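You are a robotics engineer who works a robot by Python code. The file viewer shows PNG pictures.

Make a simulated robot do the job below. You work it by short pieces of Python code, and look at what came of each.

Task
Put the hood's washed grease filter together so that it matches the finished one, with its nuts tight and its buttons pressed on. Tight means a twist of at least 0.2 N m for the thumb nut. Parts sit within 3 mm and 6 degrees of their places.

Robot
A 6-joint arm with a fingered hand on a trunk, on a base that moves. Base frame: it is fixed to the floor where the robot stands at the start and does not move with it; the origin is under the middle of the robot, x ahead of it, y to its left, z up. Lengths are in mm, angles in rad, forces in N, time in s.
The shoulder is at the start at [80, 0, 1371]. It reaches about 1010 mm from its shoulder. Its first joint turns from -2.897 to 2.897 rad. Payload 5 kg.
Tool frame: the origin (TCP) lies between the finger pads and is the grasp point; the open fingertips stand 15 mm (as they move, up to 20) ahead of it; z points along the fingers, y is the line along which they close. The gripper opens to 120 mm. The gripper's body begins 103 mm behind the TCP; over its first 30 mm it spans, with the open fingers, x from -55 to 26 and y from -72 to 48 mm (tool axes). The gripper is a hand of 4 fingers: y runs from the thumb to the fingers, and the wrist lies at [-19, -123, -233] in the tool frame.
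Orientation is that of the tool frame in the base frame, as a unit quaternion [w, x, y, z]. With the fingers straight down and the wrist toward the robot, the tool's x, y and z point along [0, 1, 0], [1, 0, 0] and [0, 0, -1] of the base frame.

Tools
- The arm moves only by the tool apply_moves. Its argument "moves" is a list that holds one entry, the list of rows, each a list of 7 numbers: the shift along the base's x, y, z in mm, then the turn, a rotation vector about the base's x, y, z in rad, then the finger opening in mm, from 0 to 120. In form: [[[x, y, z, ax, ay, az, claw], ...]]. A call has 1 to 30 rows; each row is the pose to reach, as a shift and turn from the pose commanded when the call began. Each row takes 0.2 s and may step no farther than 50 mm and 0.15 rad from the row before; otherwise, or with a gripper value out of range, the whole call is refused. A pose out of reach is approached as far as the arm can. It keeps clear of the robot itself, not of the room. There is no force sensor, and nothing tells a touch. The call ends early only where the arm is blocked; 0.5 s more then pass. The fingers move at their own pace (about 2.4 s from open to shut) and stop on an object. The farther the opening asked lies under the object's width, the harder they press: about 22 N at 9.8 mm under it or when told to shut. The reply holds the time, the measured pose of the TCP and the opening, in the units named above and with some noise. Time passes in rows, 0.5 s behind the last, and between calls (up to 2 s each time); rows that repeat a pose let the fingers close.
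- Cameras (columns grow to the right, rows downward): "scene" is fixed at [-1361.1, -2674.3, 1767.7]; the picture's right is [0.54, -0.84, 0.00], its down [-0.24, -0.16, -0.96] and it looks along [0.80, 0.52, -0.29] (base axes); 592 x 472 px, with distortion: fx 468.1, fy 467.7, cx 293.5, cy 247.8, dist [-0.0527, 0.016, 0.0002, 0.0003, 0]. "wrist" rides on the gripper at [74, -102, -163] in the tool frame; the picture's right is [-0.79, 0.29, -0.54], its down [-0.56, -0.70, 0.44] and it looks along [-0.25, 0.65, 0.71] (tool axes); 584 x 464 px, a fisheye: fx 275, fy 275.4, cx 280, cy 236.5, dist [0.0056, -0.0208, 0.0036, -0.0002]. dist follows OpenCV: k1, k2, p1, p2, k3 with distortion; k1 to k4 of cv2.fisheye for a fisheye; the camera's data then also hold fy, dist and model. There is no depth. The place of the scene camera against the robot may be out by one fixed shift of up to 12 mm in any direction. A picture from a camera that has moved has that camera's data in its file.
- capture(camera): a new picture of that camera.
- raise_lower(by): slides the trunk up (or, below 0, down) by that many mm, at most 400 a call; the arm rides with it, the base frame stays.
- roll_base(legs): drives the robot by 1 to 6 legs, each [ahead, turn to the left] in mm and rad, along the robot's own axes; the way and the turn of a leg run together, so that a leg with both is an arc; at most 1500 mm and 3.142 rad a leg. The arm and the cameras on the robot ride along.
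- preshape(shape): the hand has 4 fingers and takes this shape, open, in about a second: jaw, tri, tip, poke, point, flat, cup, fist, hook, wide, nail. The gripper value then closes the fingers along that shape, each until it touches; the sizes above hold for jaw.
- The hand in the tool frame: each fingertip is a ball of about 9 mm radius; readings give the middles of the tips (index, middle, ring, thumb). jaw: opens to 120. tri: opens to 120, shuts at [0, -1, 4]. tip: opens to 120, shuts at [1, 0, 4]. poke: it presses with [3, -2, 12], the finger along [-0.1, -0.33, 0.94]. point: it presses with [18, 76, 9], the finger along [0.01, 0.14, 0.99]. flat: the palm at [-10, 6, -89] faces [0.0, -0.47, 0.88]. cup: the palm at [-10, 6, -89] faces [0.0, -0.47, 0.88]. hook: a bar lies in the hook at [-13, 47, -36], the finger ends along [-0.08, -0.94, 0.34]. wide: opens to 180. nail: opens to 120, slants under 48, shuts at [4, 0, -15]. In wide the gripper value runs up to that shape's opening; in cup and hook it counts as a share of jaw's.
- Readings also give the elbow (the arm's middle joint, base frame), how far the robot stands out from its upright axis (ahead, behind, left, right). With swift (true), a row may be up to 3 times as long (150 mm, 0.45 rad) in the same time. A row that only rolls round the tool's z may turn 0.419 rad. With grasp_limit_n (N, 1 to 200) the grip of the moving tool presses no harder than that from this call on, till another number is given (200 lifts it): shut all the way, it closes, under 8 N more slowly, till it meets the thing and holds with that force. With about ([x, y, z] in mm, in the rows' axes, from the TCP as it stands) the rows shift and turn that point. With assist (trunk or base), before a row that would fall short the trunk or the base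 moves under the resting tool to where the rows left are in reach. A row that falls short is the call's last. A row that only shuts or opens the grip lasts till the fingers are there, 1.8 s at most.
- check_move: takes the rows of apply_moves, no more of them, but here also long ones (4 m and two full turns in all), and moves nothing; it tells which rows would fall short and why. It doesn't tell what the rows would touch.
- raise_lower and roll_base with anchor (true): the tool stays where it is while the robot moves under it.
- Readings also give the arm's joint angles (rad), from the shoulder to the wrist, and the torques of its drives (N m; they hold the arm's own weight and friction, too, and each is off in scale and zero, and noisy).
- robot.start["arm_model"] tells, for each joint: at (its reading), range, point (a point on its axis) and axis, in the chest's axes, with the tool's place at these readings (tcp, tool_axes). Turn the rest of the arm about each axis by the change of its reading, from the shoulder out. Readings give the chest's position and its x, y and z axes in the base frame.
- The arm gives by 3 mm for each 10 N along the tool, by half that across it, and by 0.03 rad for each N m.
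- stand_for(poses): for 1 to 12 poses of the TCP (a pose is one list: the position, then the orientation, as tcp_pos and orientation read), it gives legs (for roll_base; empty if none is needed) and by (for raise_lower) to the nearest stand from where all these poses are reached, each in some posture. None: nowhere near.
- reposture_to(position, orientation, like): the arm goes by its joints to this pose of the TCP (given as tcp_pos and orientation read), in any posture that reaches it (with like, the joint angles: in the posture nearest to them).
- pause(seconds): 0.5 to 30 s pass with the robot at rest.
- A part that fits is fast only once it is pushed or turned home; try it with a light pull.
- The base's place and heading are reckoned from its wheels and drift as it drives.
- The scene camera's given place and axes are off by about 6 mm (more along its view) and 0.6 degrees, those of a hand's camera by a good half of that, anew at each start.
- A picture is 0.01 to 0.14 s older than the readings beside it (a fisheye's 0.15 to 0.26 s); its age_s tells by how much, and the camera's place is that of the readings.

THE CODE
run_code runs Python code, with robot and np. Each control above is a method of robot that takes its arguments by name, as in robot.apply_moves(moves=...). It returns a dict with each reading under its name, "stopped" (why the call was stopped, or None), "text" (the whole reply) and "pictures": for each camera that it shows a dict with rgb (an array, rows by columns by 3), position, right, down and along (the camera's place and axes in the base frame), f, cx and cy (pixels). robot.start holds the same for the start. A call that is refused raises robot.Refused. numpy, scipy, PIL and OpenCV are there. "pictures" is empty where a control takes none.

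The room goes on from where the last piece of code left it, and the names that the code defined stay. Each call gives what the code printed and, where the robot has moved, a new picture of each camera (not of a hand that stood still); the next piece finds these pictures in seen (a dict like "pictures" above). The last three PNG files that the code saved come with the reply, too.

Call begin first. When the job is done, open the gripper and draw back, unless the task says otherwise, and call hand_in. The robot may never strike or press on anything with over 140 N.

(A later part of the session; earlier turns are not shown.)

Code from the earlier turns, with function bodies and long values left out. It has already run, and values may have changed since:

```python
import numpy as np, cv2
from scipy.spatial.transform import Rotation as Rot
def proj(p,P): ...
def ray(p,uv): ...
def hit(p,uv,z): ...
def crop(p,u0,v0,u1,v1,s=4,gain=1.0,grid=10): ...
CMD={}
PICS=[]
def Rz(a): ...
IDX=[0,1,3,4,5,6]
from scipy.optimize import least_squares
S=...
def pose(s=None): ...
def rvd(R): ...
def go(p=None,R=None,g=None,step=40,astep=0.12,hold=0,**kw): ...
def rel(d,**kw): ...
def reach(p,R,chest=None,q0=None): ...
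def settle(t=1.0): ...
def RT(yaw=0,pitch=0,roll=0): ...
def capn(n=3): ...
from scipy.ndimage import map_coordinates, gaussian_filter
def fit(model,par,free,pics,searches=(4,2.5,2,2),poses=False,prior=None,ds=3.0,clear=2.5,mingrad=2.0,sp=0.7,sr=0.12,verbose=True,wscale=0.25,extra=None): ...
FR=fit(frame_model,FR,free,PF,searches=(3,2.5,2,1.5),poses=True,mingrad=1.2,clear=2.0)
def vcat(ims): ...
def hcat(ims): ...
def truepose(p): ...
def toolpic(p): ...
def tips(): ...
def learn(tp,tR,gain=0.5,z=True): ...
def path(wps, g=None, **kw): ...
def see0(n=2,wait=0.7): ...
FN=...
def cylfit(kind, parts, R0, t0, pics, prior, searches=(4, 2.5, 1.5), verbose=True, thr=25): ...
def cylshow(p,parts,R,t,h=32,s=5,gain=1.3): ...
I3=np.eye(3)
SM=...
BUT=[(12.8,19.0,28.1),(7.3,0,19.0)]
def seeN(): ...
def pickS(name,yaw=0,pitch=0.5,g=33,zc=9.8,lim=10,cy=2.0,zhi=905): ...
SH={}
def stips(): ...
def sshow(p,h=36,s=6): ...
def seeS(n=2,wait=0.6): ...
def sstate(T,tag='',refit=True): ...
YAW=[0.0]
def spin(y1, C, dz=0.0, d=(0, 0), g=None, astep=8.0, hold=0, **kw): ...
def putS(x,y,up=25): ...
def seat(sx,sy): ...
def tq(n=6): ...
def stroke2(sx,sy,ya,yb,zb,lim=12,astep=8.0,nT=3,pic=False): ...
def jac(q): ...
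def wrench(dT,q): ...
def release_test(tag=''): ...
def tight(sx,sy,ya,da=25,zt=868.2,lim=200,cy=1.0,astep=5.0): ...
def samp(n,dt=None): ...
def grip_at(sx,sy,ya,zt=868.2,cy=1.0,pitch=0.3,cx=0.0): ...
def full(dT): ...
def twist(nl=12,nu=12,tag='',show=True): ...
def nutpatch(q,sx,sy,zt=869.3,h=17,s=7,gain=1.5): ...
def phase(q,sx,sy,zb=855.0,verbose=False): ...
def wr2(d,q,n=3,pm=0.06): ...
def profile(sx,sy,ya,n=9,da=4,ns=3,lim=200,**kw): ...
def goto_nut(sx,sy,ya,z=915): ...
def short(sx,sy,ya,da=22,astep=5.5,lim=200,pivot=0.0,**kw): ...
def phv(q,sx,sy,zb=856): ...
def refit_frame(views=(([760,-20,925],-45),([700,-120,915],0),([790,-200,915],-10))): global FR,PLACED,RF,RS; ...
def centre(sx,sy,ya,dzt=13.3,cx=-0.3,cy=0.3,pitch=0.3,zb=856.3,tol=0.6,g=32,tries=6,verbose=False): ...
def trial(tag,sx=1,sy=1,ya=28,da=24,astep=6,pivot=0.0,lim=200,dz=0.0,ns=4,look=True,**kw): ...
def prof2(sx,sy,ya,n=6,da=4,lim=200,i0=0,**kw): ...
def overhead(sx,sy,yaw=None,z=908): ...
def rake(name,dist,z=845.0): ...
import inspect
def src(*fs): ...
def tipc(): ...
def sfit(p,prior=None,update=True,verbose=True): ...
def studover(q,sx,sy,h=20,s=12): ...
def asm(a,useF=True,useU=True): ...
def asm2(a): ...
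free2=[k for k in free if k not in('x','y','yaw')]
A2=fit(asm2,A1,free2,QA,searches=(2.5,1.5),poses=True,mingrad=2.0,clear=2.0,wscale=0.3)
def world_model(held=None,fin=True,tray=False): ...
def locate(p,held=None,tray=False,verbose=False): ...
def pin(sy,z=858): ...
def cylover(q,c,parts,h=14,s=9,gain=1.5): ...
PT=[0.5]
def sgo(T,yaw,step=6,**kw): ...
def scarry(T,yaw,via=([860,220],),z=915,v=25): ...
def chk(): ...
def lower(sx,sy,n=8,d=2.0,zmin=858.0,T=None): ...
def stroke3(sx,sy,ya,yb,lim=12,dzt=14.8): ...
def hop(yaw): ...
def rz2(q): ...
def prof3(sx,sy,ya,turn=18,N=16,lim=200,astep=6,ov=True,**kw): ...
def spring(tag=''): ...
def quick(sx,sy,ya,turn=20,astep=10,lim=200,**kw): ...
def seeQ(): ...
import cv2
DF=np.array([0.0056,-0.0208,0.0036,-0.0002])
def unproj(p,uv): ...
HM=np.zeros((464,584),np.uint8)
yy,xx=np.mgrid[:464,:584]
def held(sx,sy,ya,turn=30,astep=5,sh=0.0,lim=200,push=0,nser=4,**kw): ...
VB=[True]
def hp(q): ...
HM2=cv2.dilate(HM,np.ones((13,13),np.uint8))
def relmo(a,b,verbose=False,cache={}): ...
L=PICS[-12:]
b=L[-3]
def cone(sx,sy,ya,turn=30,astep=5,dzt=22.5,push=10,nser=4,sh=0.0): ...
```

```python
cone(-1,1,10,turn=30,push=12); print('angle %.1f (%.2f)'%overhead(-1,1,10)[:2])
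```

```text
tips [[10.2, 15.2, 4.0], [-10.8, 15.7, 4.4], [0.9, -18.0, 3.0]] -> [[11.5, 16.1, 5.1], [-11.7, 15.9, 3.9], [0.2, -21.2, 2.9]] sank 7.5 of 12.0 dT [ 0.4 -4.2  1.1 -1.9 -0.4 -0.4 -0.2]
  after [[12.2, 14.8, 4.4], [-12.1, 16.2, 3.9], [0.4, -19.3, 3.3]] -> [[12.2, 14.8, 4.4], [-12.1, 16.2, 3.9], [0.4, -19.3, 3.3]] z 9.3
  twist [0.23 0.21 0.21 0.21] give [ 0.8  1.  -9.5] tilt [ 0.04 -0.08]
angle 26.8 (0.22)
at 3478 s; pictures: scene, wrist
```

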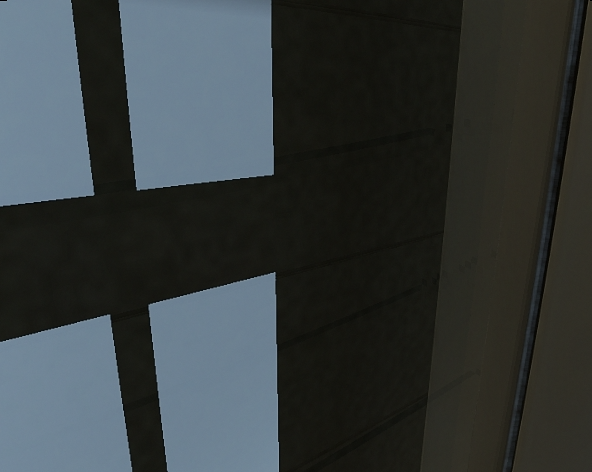

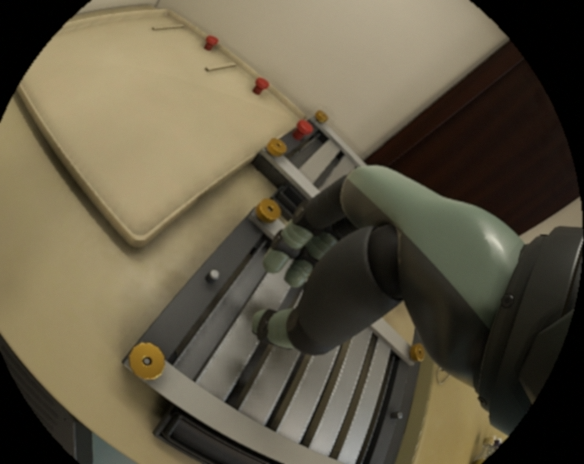

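```python
def topgrip(sx,sy,ya,g=0):
    p,Cc,e=centre(sx,sy,ya,dzt=30.5,cy=2.6,cx=-0.2); go(g=g,hold=3,grasp_limit_n=200); print('  e',e.round(1),tips(),tipc()); return Cc
def force(B,n=3):
    T=samp(n,0.5)[0].mean(0); return wr2(T-B,np.array(S['joint angles']),n,pm=0.3)[0]
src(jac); print(IDX)
Cc=topgrip(-1,1,10); B0=samp(4,0.5)[0].mean(0); c0=CMD['p'].copy(); p,tp0,_=seeS(n=1)
for d in (4,8,12,16):
    go(c0-[0,0,d],step=2); w=force(B0); p,tp,_=seeS(n=1); print(d,'sank %.1f'%(tp0[2]-tp[2]),(tp-tp0)[:2].round(1),'F',w.round(1),tips())
    if abs(w[2])>55: break
go(c0,step=3)
```

```text
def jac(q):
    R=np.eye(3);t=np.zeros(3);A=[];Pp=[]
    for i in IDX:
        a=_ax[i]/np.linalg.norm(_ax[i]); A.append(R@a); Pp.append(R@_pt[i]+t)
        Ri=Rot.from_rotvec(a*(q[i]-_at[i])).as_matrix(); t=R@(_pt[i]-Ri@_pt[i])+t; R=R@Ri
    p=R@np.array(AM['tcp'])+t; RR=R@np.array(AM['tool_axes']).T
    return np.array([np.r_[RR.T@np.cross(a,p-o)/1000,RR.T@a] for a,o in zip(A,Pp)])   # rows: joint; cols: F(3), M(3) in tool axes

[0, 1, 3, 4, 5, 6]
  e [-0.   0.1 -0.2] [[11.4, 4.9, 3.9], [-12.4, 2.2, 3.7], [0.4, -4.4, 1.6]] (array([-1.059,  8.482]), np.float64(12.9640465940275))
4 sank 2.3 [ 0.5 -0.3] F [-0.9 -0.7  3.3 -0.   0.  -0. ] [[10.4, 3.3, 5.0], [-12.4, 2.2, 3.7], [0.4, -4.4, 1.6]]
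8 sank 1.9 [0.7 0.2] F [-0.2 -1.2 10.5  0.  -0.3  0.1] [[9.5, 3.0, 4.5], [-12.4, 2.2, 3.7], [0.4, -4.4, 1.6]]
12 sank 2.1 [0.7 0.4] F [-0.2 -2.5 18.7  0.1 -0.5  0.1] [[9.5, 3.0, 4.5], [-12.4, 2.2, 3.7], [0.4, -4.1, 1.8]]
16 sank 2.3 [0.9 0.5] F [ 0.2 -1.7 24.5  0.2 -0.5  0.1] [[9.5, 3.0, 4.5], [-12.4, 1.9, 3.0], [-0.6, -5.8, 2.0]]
at 3502 s; pictures: scene, wrist
```

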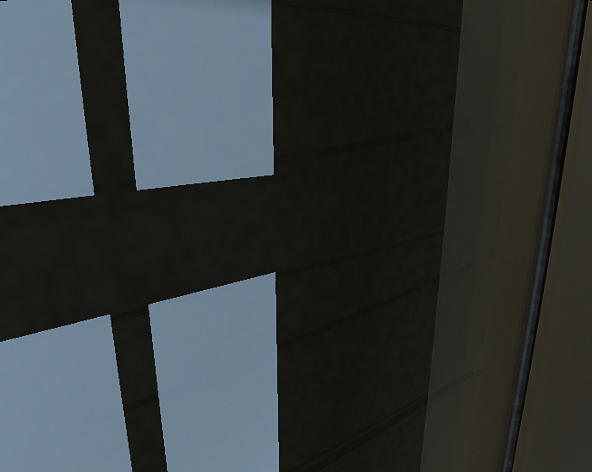

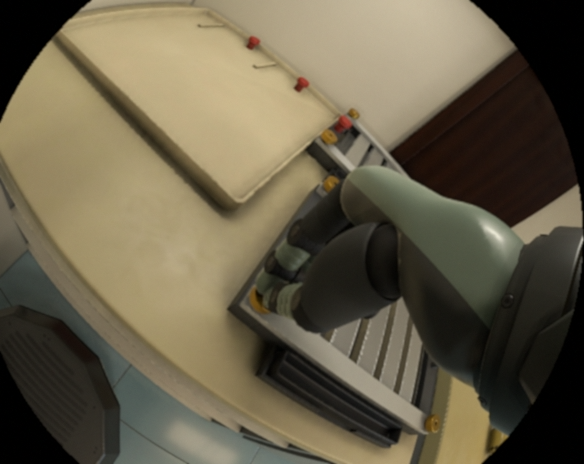

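```python
L=[q for q in PICS[-30:] if 'n' in q][-5:]
for q in L:
    tp,tR=truepose(q); tp0_,tR0=truepose(L[0]); print(q['id'],(tp-tp0_).round(2),rvd(tR@tR0.T).round(2),q['S']['joint torques'],q['S']['joint angles'],q['S']['chest position'])
print(jac(np.array(S['joint angles'])).round(3)); print(S['text'][-900:])
```

```text
984 [0. 0. 0.] [0. 0. 0.] [0.96, 9.16, 0.59, 6.72, 0.95, 0.53, 0.4] [0.853, -0.017, 0.0, 2.304, 0.555, -1.861, -0.73] [287.8, 178.3, 1333.8]
985 [ 0.51 -0.27 -2.3 ] [-0.02 -0.21 -0.01] [1.41, 8.03, 0.23, 4.97, 0.39, 0.21, 0.3] [0.853, -0.021, 0.0, 2.3, 0.557, -1.852, -0.733] [287.5, 178.6, 1333.8]
986 [ 0.67  0.24 -1.94] [ 0.06 -0.45  0.01] [1.46, 4.63, -0.5, 3.12, -0.41, -0.27, 0.09] [0.853, -0.023, 0.0, 2.297, 0.559, -1.845, -0.737] [286.7, 179.3, 1333.5]
987 [ 0.69  0.39 -2.15] [ 0.01 -0.84  0.01] [1.34, 1.38, 1.01, 0.7, -1.73, -1.25, 0.06] [0.857, -0.026, 0.0, 2.297, 0.564, -1.838, -0.738] [286.2, 180.1, 1333.6]
988 [ 0.86  0.49 -2.27] [-0.02 -0.96  0.01] [1.45, -0.91, -0.27, -1.24, -2.38, -1.63, -0.04] [0.857, -0.026, 0.0, 2.297, 0.564, -1.836, -0.74] [285.8, 179.3, 1333.8]
[[-0.289 -0.246  0.001 -0.001  0.005  1.   ]
 [-0.378  0.236 -0.363 -0.533 -0.846  0.004]
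 [-0.033  0.019 -0.33  -0.533 -0.846  0.004]
 [ 0.174  0.136 -0.086 -0.637  0.398 -0.66 ]
 [-0.173  0.182 -0.081 -0.746 -0.531  0.401]
 [ 0.042  0.016 -0.012 -0.     0.602  0.799]]
time: 3501.9
tcp_pos: [602.8, -142.7, 886.9]
orientation: [-0.002, 0.769, 0.639, -0.002]
finger_gap: 0.0
shape: tri
fingertips: [[9.5, 4.5, 5.2], [-12.5, 2.9, 2.9], [-33.1, -4.4, -77.9], [-0.7, -3.8, 1.4]]
joint angles: [0.853, -0.016, 0.0, 2.304, 0.557, -1.862, -0.728]
joint torques: [0.76, 9.32, 0.7, 7.15, 0.73, 0.45, 0.28]
elbow: [375.1, 121.3, 925.4]
joints allow a turn about the tool's z of: [1.745, -0.175]
trunk travel left (down, up): [-610.0, 230.0]
robot x, y, heading: [290.4, 176.0, -0.339]
stands out: [461.0, 296.0, 338.0, 338.0]
chest position: [288.6, 177.0, 1334.0]
chest axes: [[0.9432, -0.3322, 0.0], [0.3322, 0.9432, 0.0001], [-0.0001, -0.0001, 1.0]]
at 3502 s; pictures: none, as the robot has not moved
```

```python
for g in (4,7,10):
    go(g=g,hold=2); settle(0.5); print(g,tips(),np.round(tipc()[0],1),round(tipc()[1],1))
```

```text
4 [[11.3, 10.0, 3.7], [-11.7, 10.4, 5.1], [0.4, -12.2, 4.4]] [-0.3  1.9] 14.2
7 [[11.8, 11.9, 5.4], [-11.8, 12.2, 4.6], [0.4, -13.3, 4.0]] [-0.1  2.1] 15.4
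10 [[11.1, 13.1, 4.9], [-12.6, 14.4, 5.1], [0.3, -15.1, 4.0]] [-1.4  1.7] 16.9
at 3507 s; pictures: scene, wrist
```

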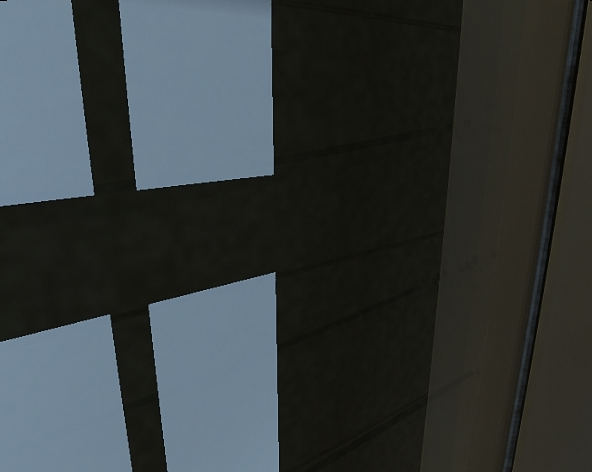

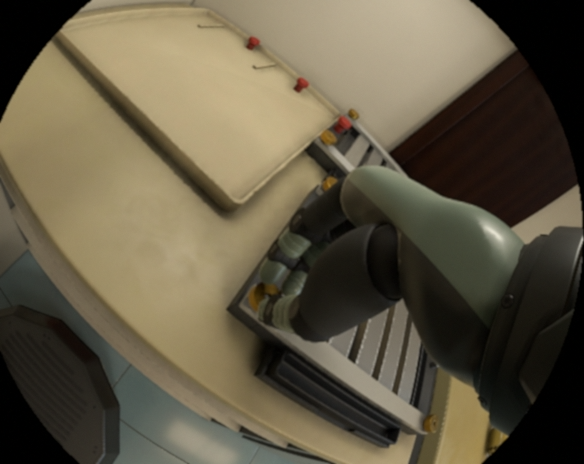

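```python
def topturn(sx,sy,ya,push=15,turn=30,astep=5,g=4,ov=True):
    p,Cc,e=centre(sx,sy,ya,dzt=30.5,cy=1.9,cx=-0.3,pitch=0.5); go(g=g,hold=2,grasp_limit_n=200); B=samp(2,0.5)[0].mean(0); z0=pose()[0][2]
    rel([0,0,-push-2.3],step=3); w=force(B,2); t1=tips(); z1=pose()[0][2]
    if z0-z1>7: rel([0,0,push+2.3],step=4); go(g=32,hold=1); print('  slid off',t1); return
    spin(ya-turn,Cc,astep=astep); t2=tips(); z2=pose()[0][2]; rel([0,0,push+2.3],step=5); go(g=32,hold=1)
    print('  e',e.round(1),'F',w[:3].round(0),'sank %.1f %.1f'%(z0-z1,z0-z2),t1,'->',t2,'angle %.1f (%.2f)'%overhead(sx,sy,ya)[:2] if ov else '')
topturn(-1,1,10,push=15)
```

```text
e [ 0.2  0.1 -0.1] F [-1. -4. 25.] sank 6.3 5.0 [[11.3, 9.1, 4.8], [-11.6, 8.8, 3.1], [0.4, -11.0, 2.3]] -> [[11.1, 7.5, 3.7], [-10.5, 10.0, 2.4], [-4.0, -11.7, 2.3]] angle 27.7 (0.15)
at 3525 s; pictures: scene, wrist
```

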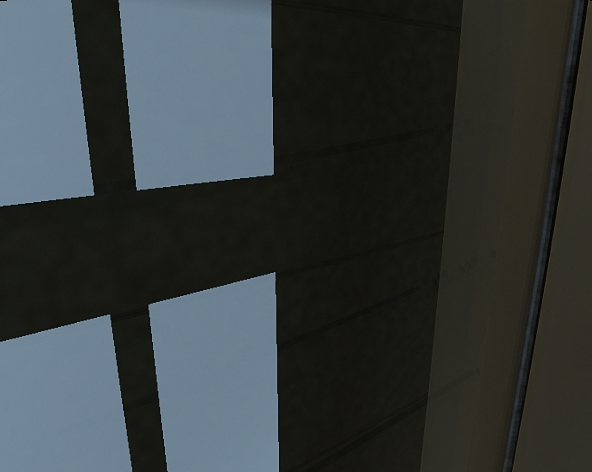

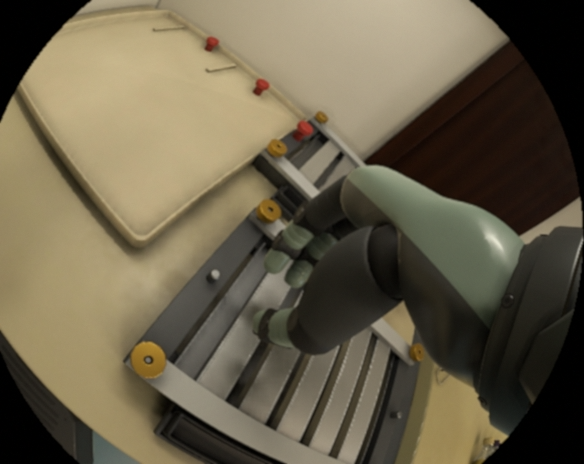

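```python
def topturn(sx,sy,ya,push=15,turn=30,astep=5,g=4,ov=True):
    p,Cc,e=centre(sx,sy,ya,dzt=30.5,cy=1.5,cx=-0.3,pitch=0.5); go(g=g,hold=2,grasp_limit_n=200); B=samp(2,0.5)[0].mean(0); z0=pose()[0][2]
    rel([0,0,-push-2.3],step=3); w=force(B,2); t1=tips(); z1=pose()[0][2]
    if z0-z1>10 or w[2]>75: rel([0,0,push+2.3],step=4); go(g=32,hold=1); print('  stop',t1,z0-z1,w); return
    spin(ya-turn,Cc,astep=astep); t2=tips(); settle(1.0); t3=tips(); z2=pose()[0][2]; rel([0,0,push+2.3],step=5); go(g=32,hold=1)
    print('  e',e.round(1),'F',w[:3].round(0),'sank %.1f %.1f'%(z0-z1,z0-z2),t1,'->',t2,'->',t3,'angle %.1f (%.2f)'%overhead(sx,sy,ya)[:2] if ov else '')
topturn(-1,1,10,push=25,turn=30,g=5)
```

```text
e [ 0.4  0.4 -0. ] F [-3.  2. 43.] sank 6.0 7.2 [[11.2, 11.3, 4.2], [-12.5, 8.3, 1.8], [-1.8, -10.4, 1.3]] -> [[11.1, 9.5, 4.1], [-12.5, 8.3, 1.8], [-5.9, -10.2, 2.4]] -> [[11.1, 9.5, 4.1], [-12.5, 8.3, 1.8], [-5.9, -10.2, 2.4]] angle 26.6 (0.14)
at 3543 s; pictures: scene, wrist
```

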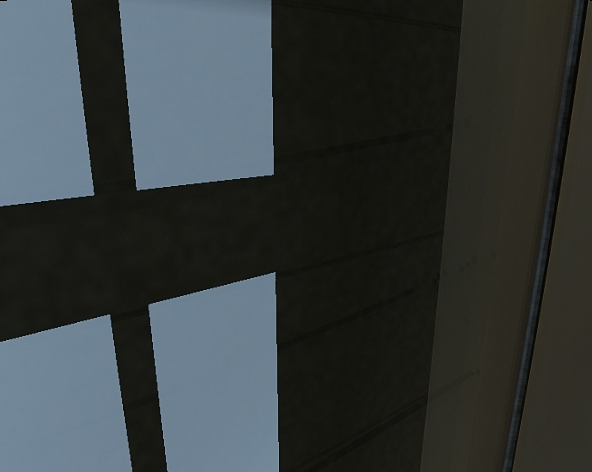

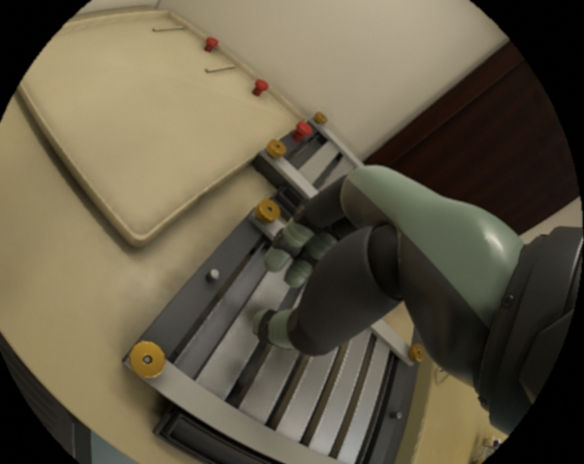

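```python
def held(sx,sy,ya,turn=30,astep=5,sh=0.0,lim=200,nser=5,wait=2,**kw):
    p,Cc,e=centre(sx,sy,ya,**kw); go(g=0,hold=wait,grasp_limit_n=lim); t0=tips(); r0=tipc()[1]
    ex=(Rz(ya-turn/2)@[0,1,0])[:2]*sh; spin(ya-turn,Cc,astep=astep,d=ex); A=[];TP=[];TT=[]
    for i in range(nser): settle(0.5); A.append(capn(1)); TP.append(tips()); TT.append(np.array(S['joint torques'])[IDX])
    go(g=32,hold=1); B=samp(4,0.5)[0].mean(0); b=capn(1); X=np.array([relmo(a,b) for a in A]); Rt=RT(ya-turn,0); w=wr2(np.mean(TT,0)-B,np.array(S['joint angles']),nser)[0]
    print('  lim',lim,kw,'e',e.round(1),'r0 %.1f'%r0,'twist',(np.radians(X[:,5])/0.03).round(2),'give',(X[:,:3].mean(0)@Rt).round(1),'torq',w[[0,1,2,5]].round(2),'thumb x',[t[2][0] for t in TP]); return X
for lim in (8,14,200): held(-1,1,10,turn=30,lim=lim,dzt=15.2,wait=5)
```

```text
lim 8 {'dzt': 15.2} e [ 0.4  0.3 -0.3] r0 21.3 twist [0.29 0.08 0.08 0.08 0.08] give [0.2 0.  0.1] torq [-0.98  0.56  0.19 -0.03] thumb x [-1.2, -1.2, -1.2, -1.2, -1.2]
  lim 14 {'dzt': 15.2} e [-0.5 -0.3  0. ] r0 20.1 twist [0.13 0.13 0.13 0.13 0.13] give [ 2.  -0.9  0.9] torq [-5.87  2.28 -2.09  0.1 ] thumb x [-0.2, -0.2, -0.2, -0.2, -0.2]
  lim 200 {'dzt': 15.2} e [0.2 0.5 0.2] r0 20.2 twist [0.21 0.22 0.21 0.21 0.21] give [ 1.7 -0.4  0.4] torq [-5.17  1.74  0.1   0.21] thumb x [-1.0, -1.0, -0.5, -0.5, -0.5]
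at 3583 s; pictures: scene, wrist
```

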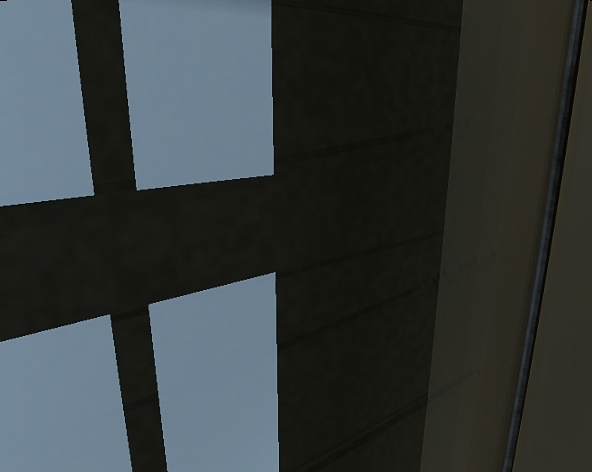

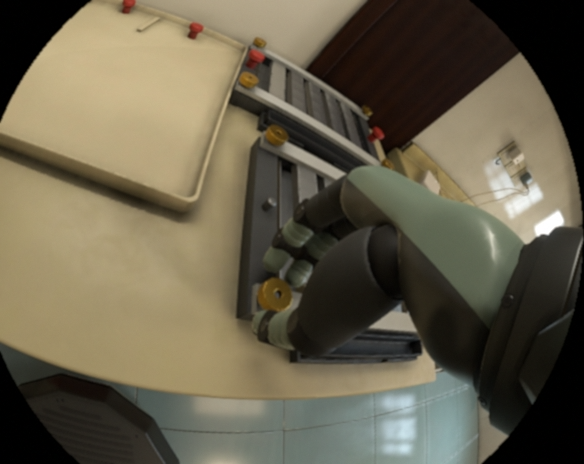

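```python
for turn in (10,15,20,25,35,40):
    print(turn,end=''); held(-1,1,10,turn=turn,lim=200,dzt=15.2,wait=5,nser=3)
print('angle %.1f (%.2f)'%overhead(-1,1,10)[:2])
```

```text
10  lim 200 {'dzt': 15.2} e [0.1 0.  0.7] r0 20.0 twist [0.1  0.12 0.12] give [-0.1 -0.2  0.4] torq [ 0.51  0.23 -0.35  0.08] thumb x [-1.5, -1.5, -1.5]
15  lim 200 {'dzt': 15.2} e [0.2 0.4 0.6] r0 19.5 twist [0.14 0.16 0.16] give [0.8 0.  0.4] torq [-2.59  0.48 -0.4   0.09] thumb x [-2.7, -1.8, -1.8]
20  lim 200 {'dzt': 15.2} e [ 0.6 -0.1 -0.3] r0 20.1 twist [0.17 0.21 0.26] give [0.4 0.2 0.2] torq [ 0.78 -0.26 -1.59  0.2 ] thumb x [-4.3, -3.0, -3.0]
25  lim 200 {'dzt': 15.2} e [0.6 0.1 0.4] r0 19.7 twist [0.23 0.27 0.22] give [1.2 0.2 0.2] torq [-3.69 -1.29 -0.45  0.27] thumb x [-4.3, 4.1, 4.1]
35  lim 200 {'dzt': 15.2} e [-0.4 -0.5 -0.6] r0 20.2 twist [0.17 0.21 0.21] give [0.1 0.3 0. ] torq [-0.44 -1.31 -0.32  0.19] thumb x [0.6, 0.6, 0.6]
40  lim 200 {'dzt': 15.2} e [ 0.2  0.4 -0.4] r0 20.1 twist [0.15 0.21 0.22] give [-0.4  0.2  0.5] torq [ 1.43 -1.97 -2.39  0.19] thumb x [-0.6, -0.8, 0.5]
angle 25.3 (0.20)
at 3664 s; pictures: scene, wrist
```

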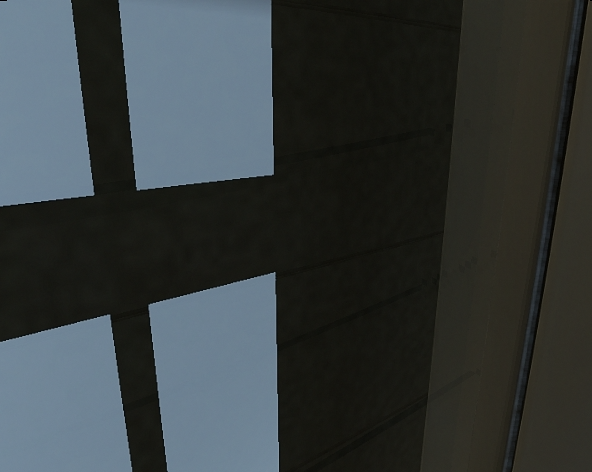

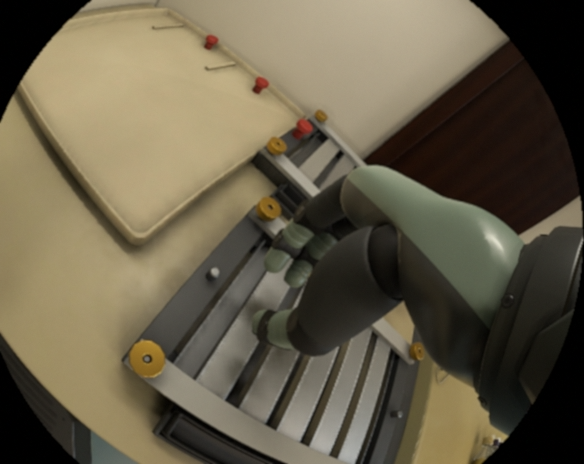

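```python
for ya in (15,20,-5,0,5):
    print(ya,end=''); held(-1,1,ya,turn=22,lim=200,dzt=15.2,wait=4,nser=5)
print('angle %.1f (%.2f)'%overhead(-1,1,10)[:2])
```

```text
15  lim 200 {'dzt': 15.2} e [-0.2 -0.5 -0.2] r0 20.0 twist [0.18 0.22 0.27 0.26 0.27] give [-0.6  0.1  0.3] torq [2.28 0.91 0.24 0.25] thumb x [-4.1, -3.4, -1.6, -1.9, -0.8]
20  lim 200 {'dzt': 15.2} e [ 0.  -0.1 -0. ] r0 19.6 twist [0.02 0.13 0.12 0.15 0.17] give [-0.2 -0.1  0.2] torq [ 0.61  1.41 -1.07  0.15] thumb x [-4.5, -3.1, -1.4, -1.7, -1.7]
-5  lim 200 {'dzt': 15.2} e [-0.4 -0.  -0.7] r0 20.5 twist [0.15 0.15 0.16 0.18 0.2 ] give [ 0.3 -0.8  1. ] torq [-0.78  2.8  -1.42  0.11] thumb x [-2.9, -2.6, -0.9, -0.2, -0.2]
0  lim 200 {'dzt': 15.2} e [-0.1 -0.3 -0.3] r0 19.6 twist [0.18 0.2  0.2  0.2  0.2 ] give [ 1.6 -0.5  1.1] torq [-3.55  2.54 -0.9   0.19] thumb x [0.0, 0.0, 0.0, 0.0, 0.0]
5  lim 200 {'dzt': 15.2} e [ 0.  -0.  -0.1] r0 20.3 twist [0.17 0.14 0.15 0.15 0.12] give [ 1.3 -0.7  0.1] torq [-3.14  1.65  0.67  0.19] thumb x [-0.6, 2.3, 2.3, 2.3, 1.5]
angle 21.8 (0.18)
at 3735 s; pictures: scene, wrist
```

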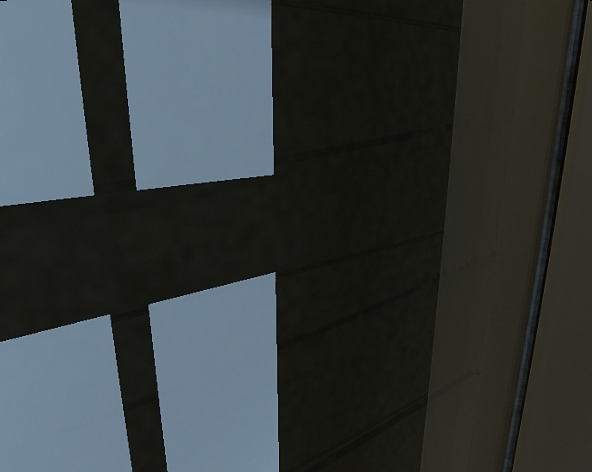

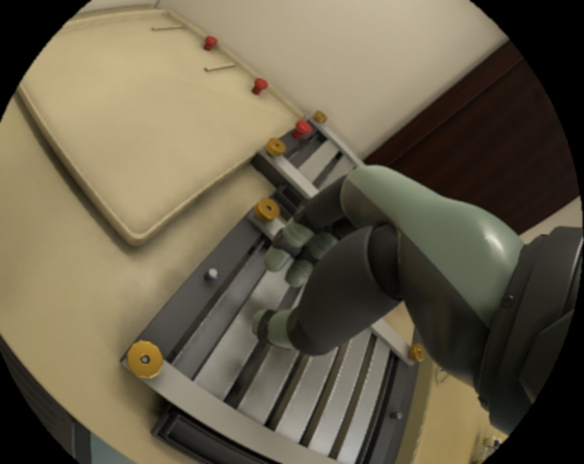

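```python
def held(sx,sy,ya,turn=22,astep=5,lim=200,nser=6,wait=4,**kw):
    p,Cc,e=centre(sx,sy,ya,**kw); go(g=0,hold=wait,grasp_limit_n=lim)
    spin(ya-turn,Cc,astep=astep); A=[];TP=[];TT=[]
    for i in range(nser):
        settle(0.5); A.append(capn(1)); TP.append(tips()); TT.append(np.array(S['joint torques'])[IDX])
        if TP[-1][2][0]>3.5 or TP[-1][0][1]<12: break
    go(g=32,hold=1); B=samp(5,0.5)[0].mean(0); b=capn(1); X=np.array([relmo(a,b) for a in A]); Rt=RT(ya-turn,0); TT=TT[min(2,len(TT)-1):]; w=wr2(np.mean(TT,0)-B,np.array(S['joint angles']),len(TT))[0]; tw=np.radians(X[:,5])/0.03
    print('   ya %.0f'%ya,'twist',tw.round(2),'give',(X[:,:3].mean(0)@Rt).round(1),'torq %.2f'%w[5],'thumb x',[t[2][0] for t in TP],end=' '); return tw
def final(sx,sy,ya0,phs=(-10,-13,-8),turn=22,ovy=None):
    ovy=ya0 if ovy is None else ovy; a=overhead(sx,sy,ovy)[0]; print(sx,sy,'angle %.1f'%a)
    for ph in phs:
        ya=ya0+((a+ph-ya0+15)%30-15); tw=held(sx,sy,ya,turn,dzt=15.2); a1,am,_=overhead(sx,sy,ovy); print('angle %.1f (%.2f) moved %.1f'%(a1,am,(a1-a+15)%30-15)); a=a1
final(-1,1,6,(-10,-12),ovy=10); final(-1,-1,6,(-10,-12,-9),ovy=10)
```

```text
-1 1 angle 22.5
   ya 13 twist [0.15 0.16 0.2  0.19 0.21 0.22] give [-0.7 -0.2  0.4] torq 0.25 thumb x [-4.4, -2.6, -2.6, -1.9, -1.9, -1.3] angle 22.4 (0.18) moved -0.1
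   ya 10 twist [0.14 0.17 0.21 0.25 0.28 0.29] give [-0.1 -0.   1.1] torq 0.18 thumb x [-4.2, -3.2, -3.2, -1.9, -1.9, -0.6] angle 21.9 (0.16) moved -0.5
-1 -1 angle 2.8
   ya -7 twist [0.18 0.2  0.23 0.25 0.26] give [ 0.4 -1.5  0.9] torq 0.29 thumb x [-3.6, -3.5, -3.5, -3.5, 14.6] angle 6.7 (0.09) moved 3.9
   ya -5 twist [0.13 0.15 0.17 0.18 0.21 0.25] give [-0.5 -1.   0.2] torq 0.19 thumb x [-3.3, -3.1, -3.1, -2.6, -1.2, -1.2] angle 2.0 (0.12) moved -4.6
   ya -7 twist [0.12 0.14 0.21 0.25 0.29 0.26] give [0.2 0.  0.2] torq 0.22 thumb x [-4.4, -4.6, -3.2, -3.2, -2.0, 13.8] angle 3.7 (0.14) moved 1.7
at 3841 s; pictures: scene, wrist
```

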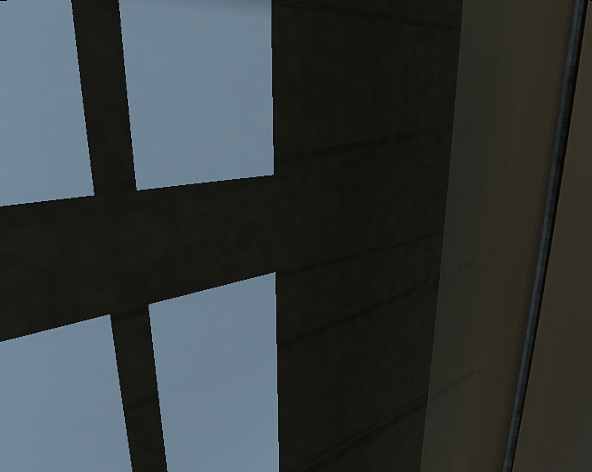

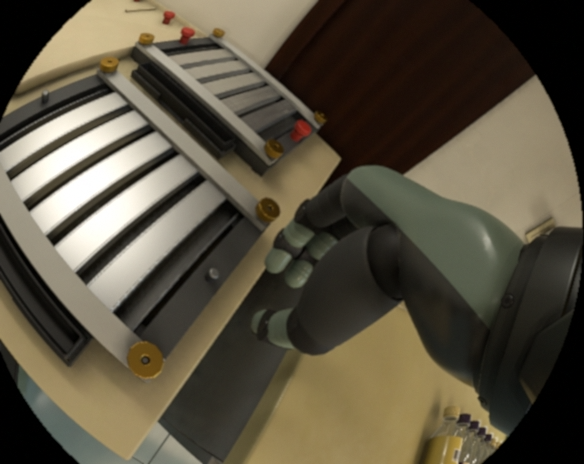

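```python
final(1,-1,6,(-10,-12,-9)); final(1,1,30,(-10,-12,-9),ovy=40)
```

```text
1 -1 angle 29.6
   ya 20 twist [0.17 0.2  0.24 0.27 0.28 0.31] give [-0.6 -0.1  0.7] torq 0.13 thumb x [-2.2, -2.1, -2.1, -2.1, -0.7, -0.7] angle 28.8 (0.14) moved -0.8
   ya 17 twist [0.13 0.16 0.24 0.3  0.24] give [ 0.2 -0.1 -0.1] torq 0.18 thumb x [-3.0, -3.0, -2.4, -1.2, 6.8] angle 28.0 (0.12) moved -0.9
   ya 19 twist [0.22 0.23 0.24 0.24 0.28 0.29] give [ 0.4 -0.1 -0.3] torq 0.25 thumb x [-3.8, -2.9, -2.9, -1.9, -1.9, -1.9] angle 28.6 (0.14) moved 0.6
1 1 angle 12.4
   ya 32 twist [0.28 0.34 0.39 0.39 0.4  0.31] give [0.5 0.2 0.4] torq 0.17 thumb x [-4.7, -3.3, -3.3, -2.0, 1.8, 15.7] angle 12.3 (0.09) moved -0.1
   ya 30 twist [0.18 0.2  0.24 0.29 0.3 ] give [ 0.2 -0.2 -0.3] torq 0.15 thumb x [-3.7, -2.6, -2.1, -2.1, 9.1] angle 9.0 (0.13) moved -3.2
   ya 30 twist [0.2  0.2  0.21 0.24 0.28 0.31] give [-0.5 -0.3 -0.2] torq 0.14 thumb x [-3.9, -3.1, -3.1, -2.3, -2.3, 4.2] angle 9.7 (0.14) moved 0.7
at 3979 s; pictures: scene, wrist
```

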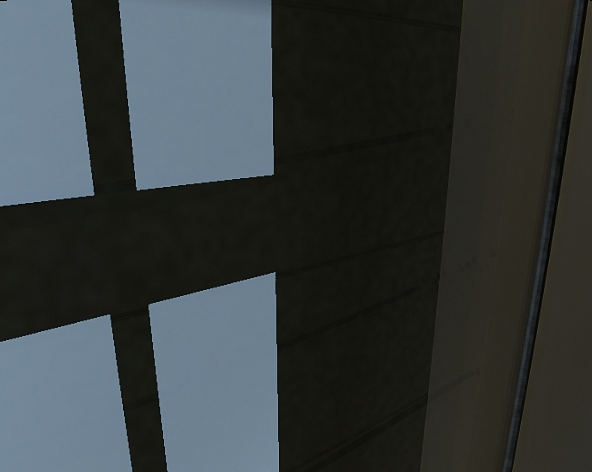

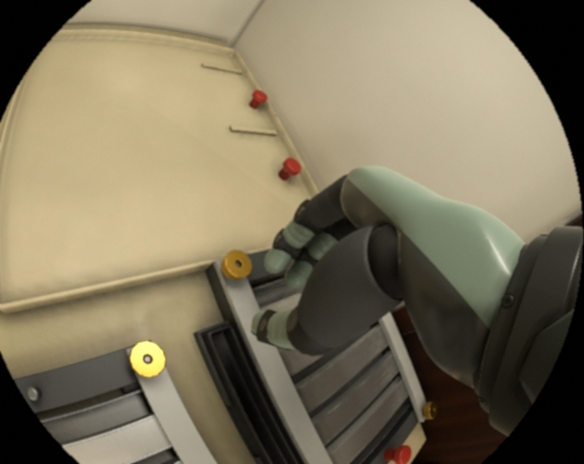

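```python
go(CMD['p']*[1,1,0]+[0,0,925],step=15); QB=[]
for P,yaw in (([960,200,925],10),([1010,220,915],0),([1000,250,915],-25)):
    r=reach(np.array(P,float),RT(yaw,0)); print(r['margin'],r['err']); go(P,RT(yaw,0),step=30); YAW[0]=yaw; QB.append(see0())
Rf=Rz(FN['yaw']); fb=np.array([FN['x'],FN['y'],845])+Rf@[0,146,0]
R,t=cylfit('B',BUT,I3,SM['b2'],QB,dict(x=3,y=3,z=0.01,dr=1,dtop=2,dbot=2),searches=(6,4,2.5,1.5)); SM['b2']=t; print(t); a=[cylshow(q,BUT,I3,t,26,5) for q in QB]
R,t=cylfit('B',BUT,I3,fb,QB,dict(x=3,y=3,z=4),searches=(6,4,2.5,1.5)); print(t,t-fb); b=[cylshow(q,BUT,I3,t,26,5) for q in QB]
vcat([hcat(a),hcat(b)]).save('a.png')
```

```text
0.5 0.0
0.63 0.0
0.55 0.0
  cylfit n 177 mad 0.75 x=-0.1(0.3) y=0.3(0.2) z=-0.0(0.0) dr=-0.2(0.3) dtop=0.0(0.6) dbot=-0.7(0.9)
[1074.568  246.869  827.4  ]
  cylfit n 26 mad 0.28 x=-1.6(1.2) y=-1.5(2.1) z=1.5(2.4)
[1013.04   120.947  846.466] [-1.639 -1.503  1.466]
at 3985 s; pictures: scene, wrist, a.png
```

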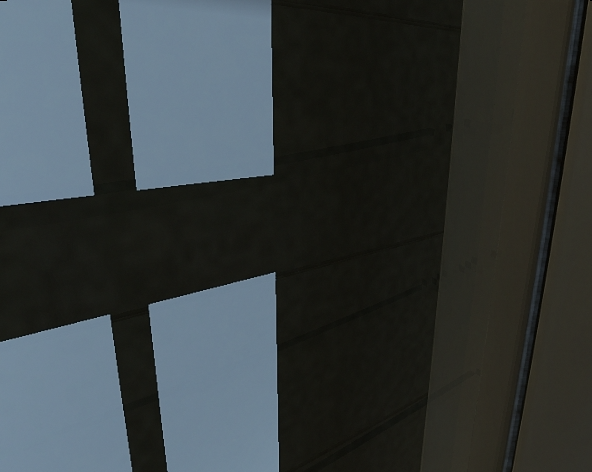

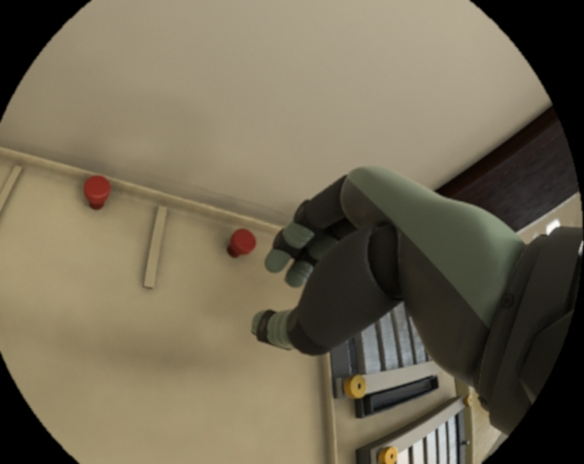

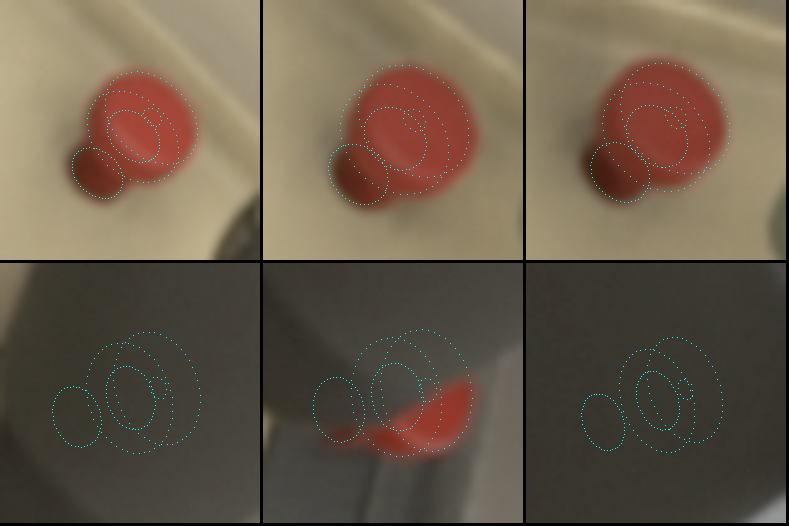

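```python
PT[0]=-2.0
print(reach(SM['b2']+[0,0,27],RT(0,-2)))
p=pickS('b2',0,-2.0,g=33,zc=23.0,lim=9,cy=1.0,zhi=900)
rel([0,0,15],step=5); p2,tp,tR=seeN(); sfit(p2,dict(x=1,y=1,z=1,rx=4,ry=4)); stips(); print(tipc(),rvd(tR@SH['R'])); hcat([sshow(p,36,6),sshow(p2,36,6)]).save('a.png')
```

```text
{'q': array([ 0.08,  0.78,  0.  ,  0.93,  0.05, -1.03, -0.07]), 'err': 0.0, 'margin': 0.9, 'elbow': array([ 602.,  249., 1073.]), 'wrist': array([ 944.,  227., 1083.])}
  approach [ 1.3 -2.5 -3.5] n 55 [1075.   247.7  827.4]
  approach [ 0.3 -0.   1.5] n 50 [1075.   247.4  827.4]
  closed [-0.2  0.4 -1. ] [-0.7 -0.3 -1.2] 19.3 [[12.5, 18.7, 4.8], [-10.8, 18.8, 5.8], [0.2, -19.8, 3.6]] [-0.4  0.8  0.   0.6  0.  -0.   0. ]
  cylfit n 37 mad 0.51 x=-0.5(0.3) y=0.5(0.2)
  tips r [21.9 21.1 20.6] z [21.9 21.  21.9] nut in tool [ 0.1  0.  26.2]
  cylfit n 51 mad 0.54 x=-0.1(0.7) y=1.3(0.4) z=-0.2(0.8) rx=2.3(1.1) ry=-0.5(2.0)
  tips r [21.9 21.6 20.3] z [21.5 21.6 22.7] nut in tool [ 1.4 -0.1 26.4]
(array([0.775, 1.181]), np.float64(21.0812236896844)) [ 2.406 -0.663 -0.06 ]
at 3996 s; pictures: scene, wrist, a.png
```

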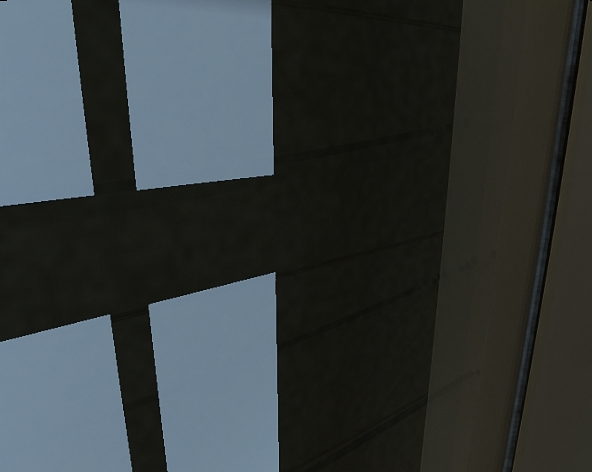

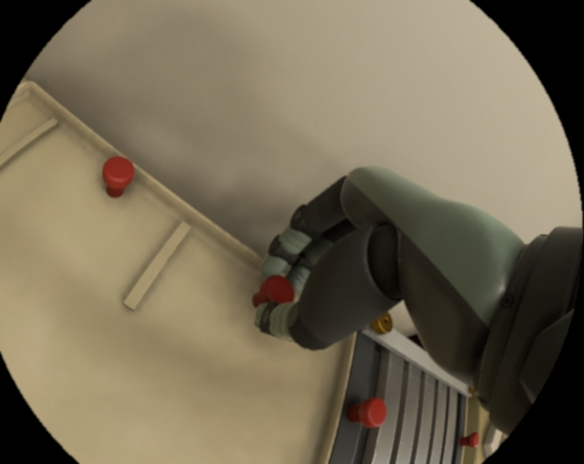

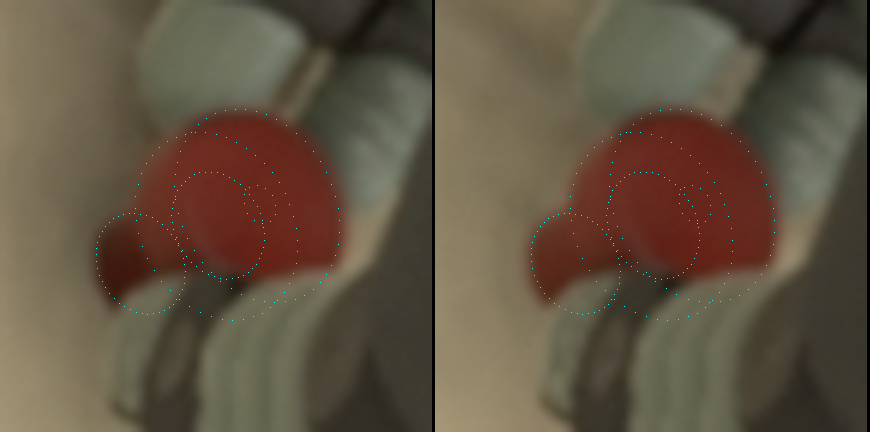

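```python
SH['R']=RT(0,-2).T; SH['t']=np.array([0.9,0.4,27.0]); sfit(p2,dict(x=0.5,y=0.5,z=1)); print(SH['t'].round(1))
R=RT(0,-2); path([(CMD['p']*[1,1,0]+[-15,0,925],None,12,0.1),([880,200,925],None,25,0.1),([760,60,925],None,25,0.1)]); Q4=[]
for P,yaw in (([740,20,925],0),([730,10,925],-45),([720,-150,925],-45),([730,-270,925],0),([720,-190,925],25)):
    r=reach(np.array(P,float),RT(yaw,-2)); print(r['margin'],r['err']); go(P,RT(yaw,-2),step=25,astep=0.1); YAW[0]=yaw; Q4.append(see0())
for q in Q4: q['dx']=np.zeros(6)
A3=fit(asm2,A2,free2,Q4,searches=(5,3,2,1.5),poses=True,mingrad=2.0,clear=2.0,wscale=0.3)
vcat([hcat([cylover(q,pin(s),[(4.5,845,858)],16,7) for q in Q4]) for s in (1,-1)]).save('a.png')
```

```text
cylfit n 46 mad 0.78 x=-0.3(0.4) y=-0.5(0.3) z=0.3(0.6)
[ 0.4  0.2 26.6]
0.26 0.0
0.31 0.0
0.43 0.0
0.44 0.0
0.18 0.0
n [2091, 1654, 2511, 2838, 2923] mad 0.16 nx=617.5(0.3) ny=-69.7(0.8) nz=849.6(0.5) na=0.4(0.1) nr=0.1(0.2) fx=813.0(0.4) fy=-69.6(0.6) fz=848.1(0.4) fa=-0.0(0.2) fr=0.1(0.2) Fx=1010.6(0.4) Fy=-24.1(0.7) Fyaw=-1.4(0.1) u0y=-157.8(0.3) u0z=837.7(0.4) u0a=0.5(0.1) u0r=1.5(0.3) u1y=-113.7(0.3) u1z=837.6(0.3) u1a=0.5(0.1) u1r=0.7(0.3) u2y=-70.7(0.3) u2z=837.5(0.3) u2a=0.4(0.1) u2r=0.5(0.3) u3y=-26.7(0.3) u3z=837.6(0.3) u3a=0.8(0.1) u3r=0.5(0.2) u4y=17.2(0.3) u4z=837.6(0.4) u4a=0.6(0.1) u4r=0.2(0.3)
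at 4012 s; pictures: scene, wrist, a.png
```

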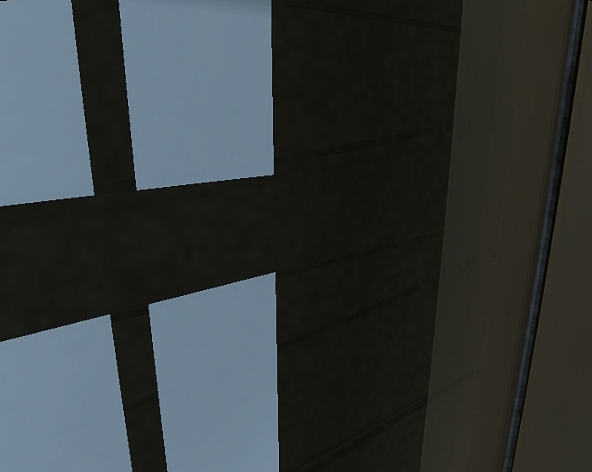

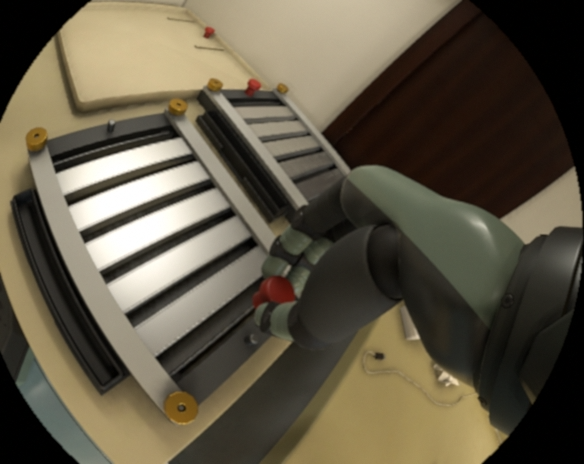

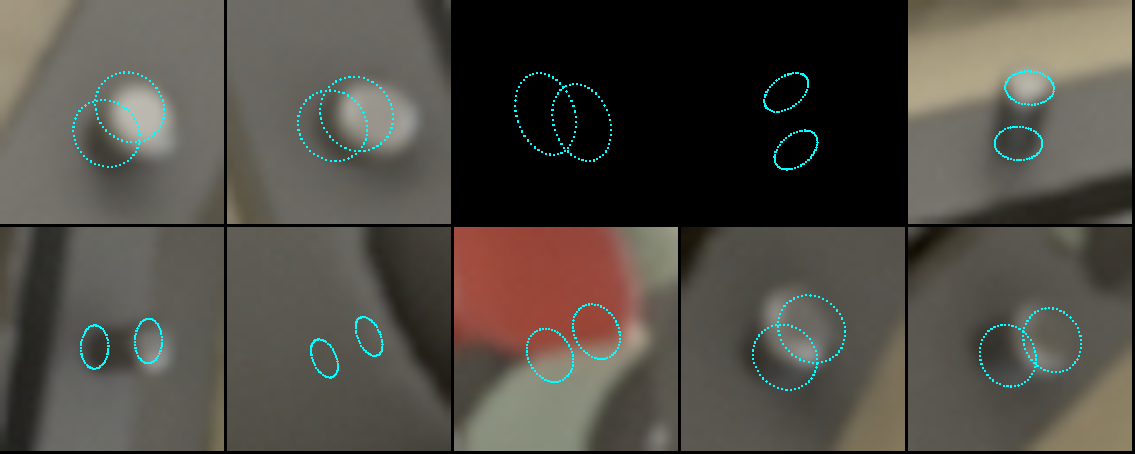

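```python
A2=dict(A3); FR.update(x=715.3,y=-70.3,yaw=0.4); RF=Rz(FR['yaw'])
def sfit(p,prior=None,update=True,verbose=True):
    R,t=cylfit(SH['kind'],SH['parts'],SH['R'],SH['t'],[toolpic(p)],dict(x=0.7,y=0.7) if prior is None else prior,verbose=verbose)
    if update: SH['R'],SH['t']=R,t
    return R,t
YB=0; T=pin(-1,866)+[0,-15,0]; sgo(T+[0,0,15],YB,step=15); sgo(T,YB,step=6); YAW[0]=YB; p,tp,tR,e=sstate(T); learn(tp,tR); pa=seeS(n=4)[0]; print(SH['t'].round(1))
hcat([cylover(pa,pin(-1),[(4.5,845,858)],22,11,2.0),crop(pa,*(proj(pa,pin(-1,851.5))-22).astype(int),*((proj(pa,pin(-1,851.5))-22).astype(int)+44),11,2.0,0)]).save('a.png')
```

```text
pic 1258 n 3071 base z 866.0 err [0.5 0.7] t-c [ 1.1  0.2 -0.2] inhand [ 0.2 -0.1] T [23.49, 7.05, 0.38, 0.37] gap 18.3
[ 0.2  0.3 26.6]
at 4015 s; pictures: scene, wrist, a.png
```

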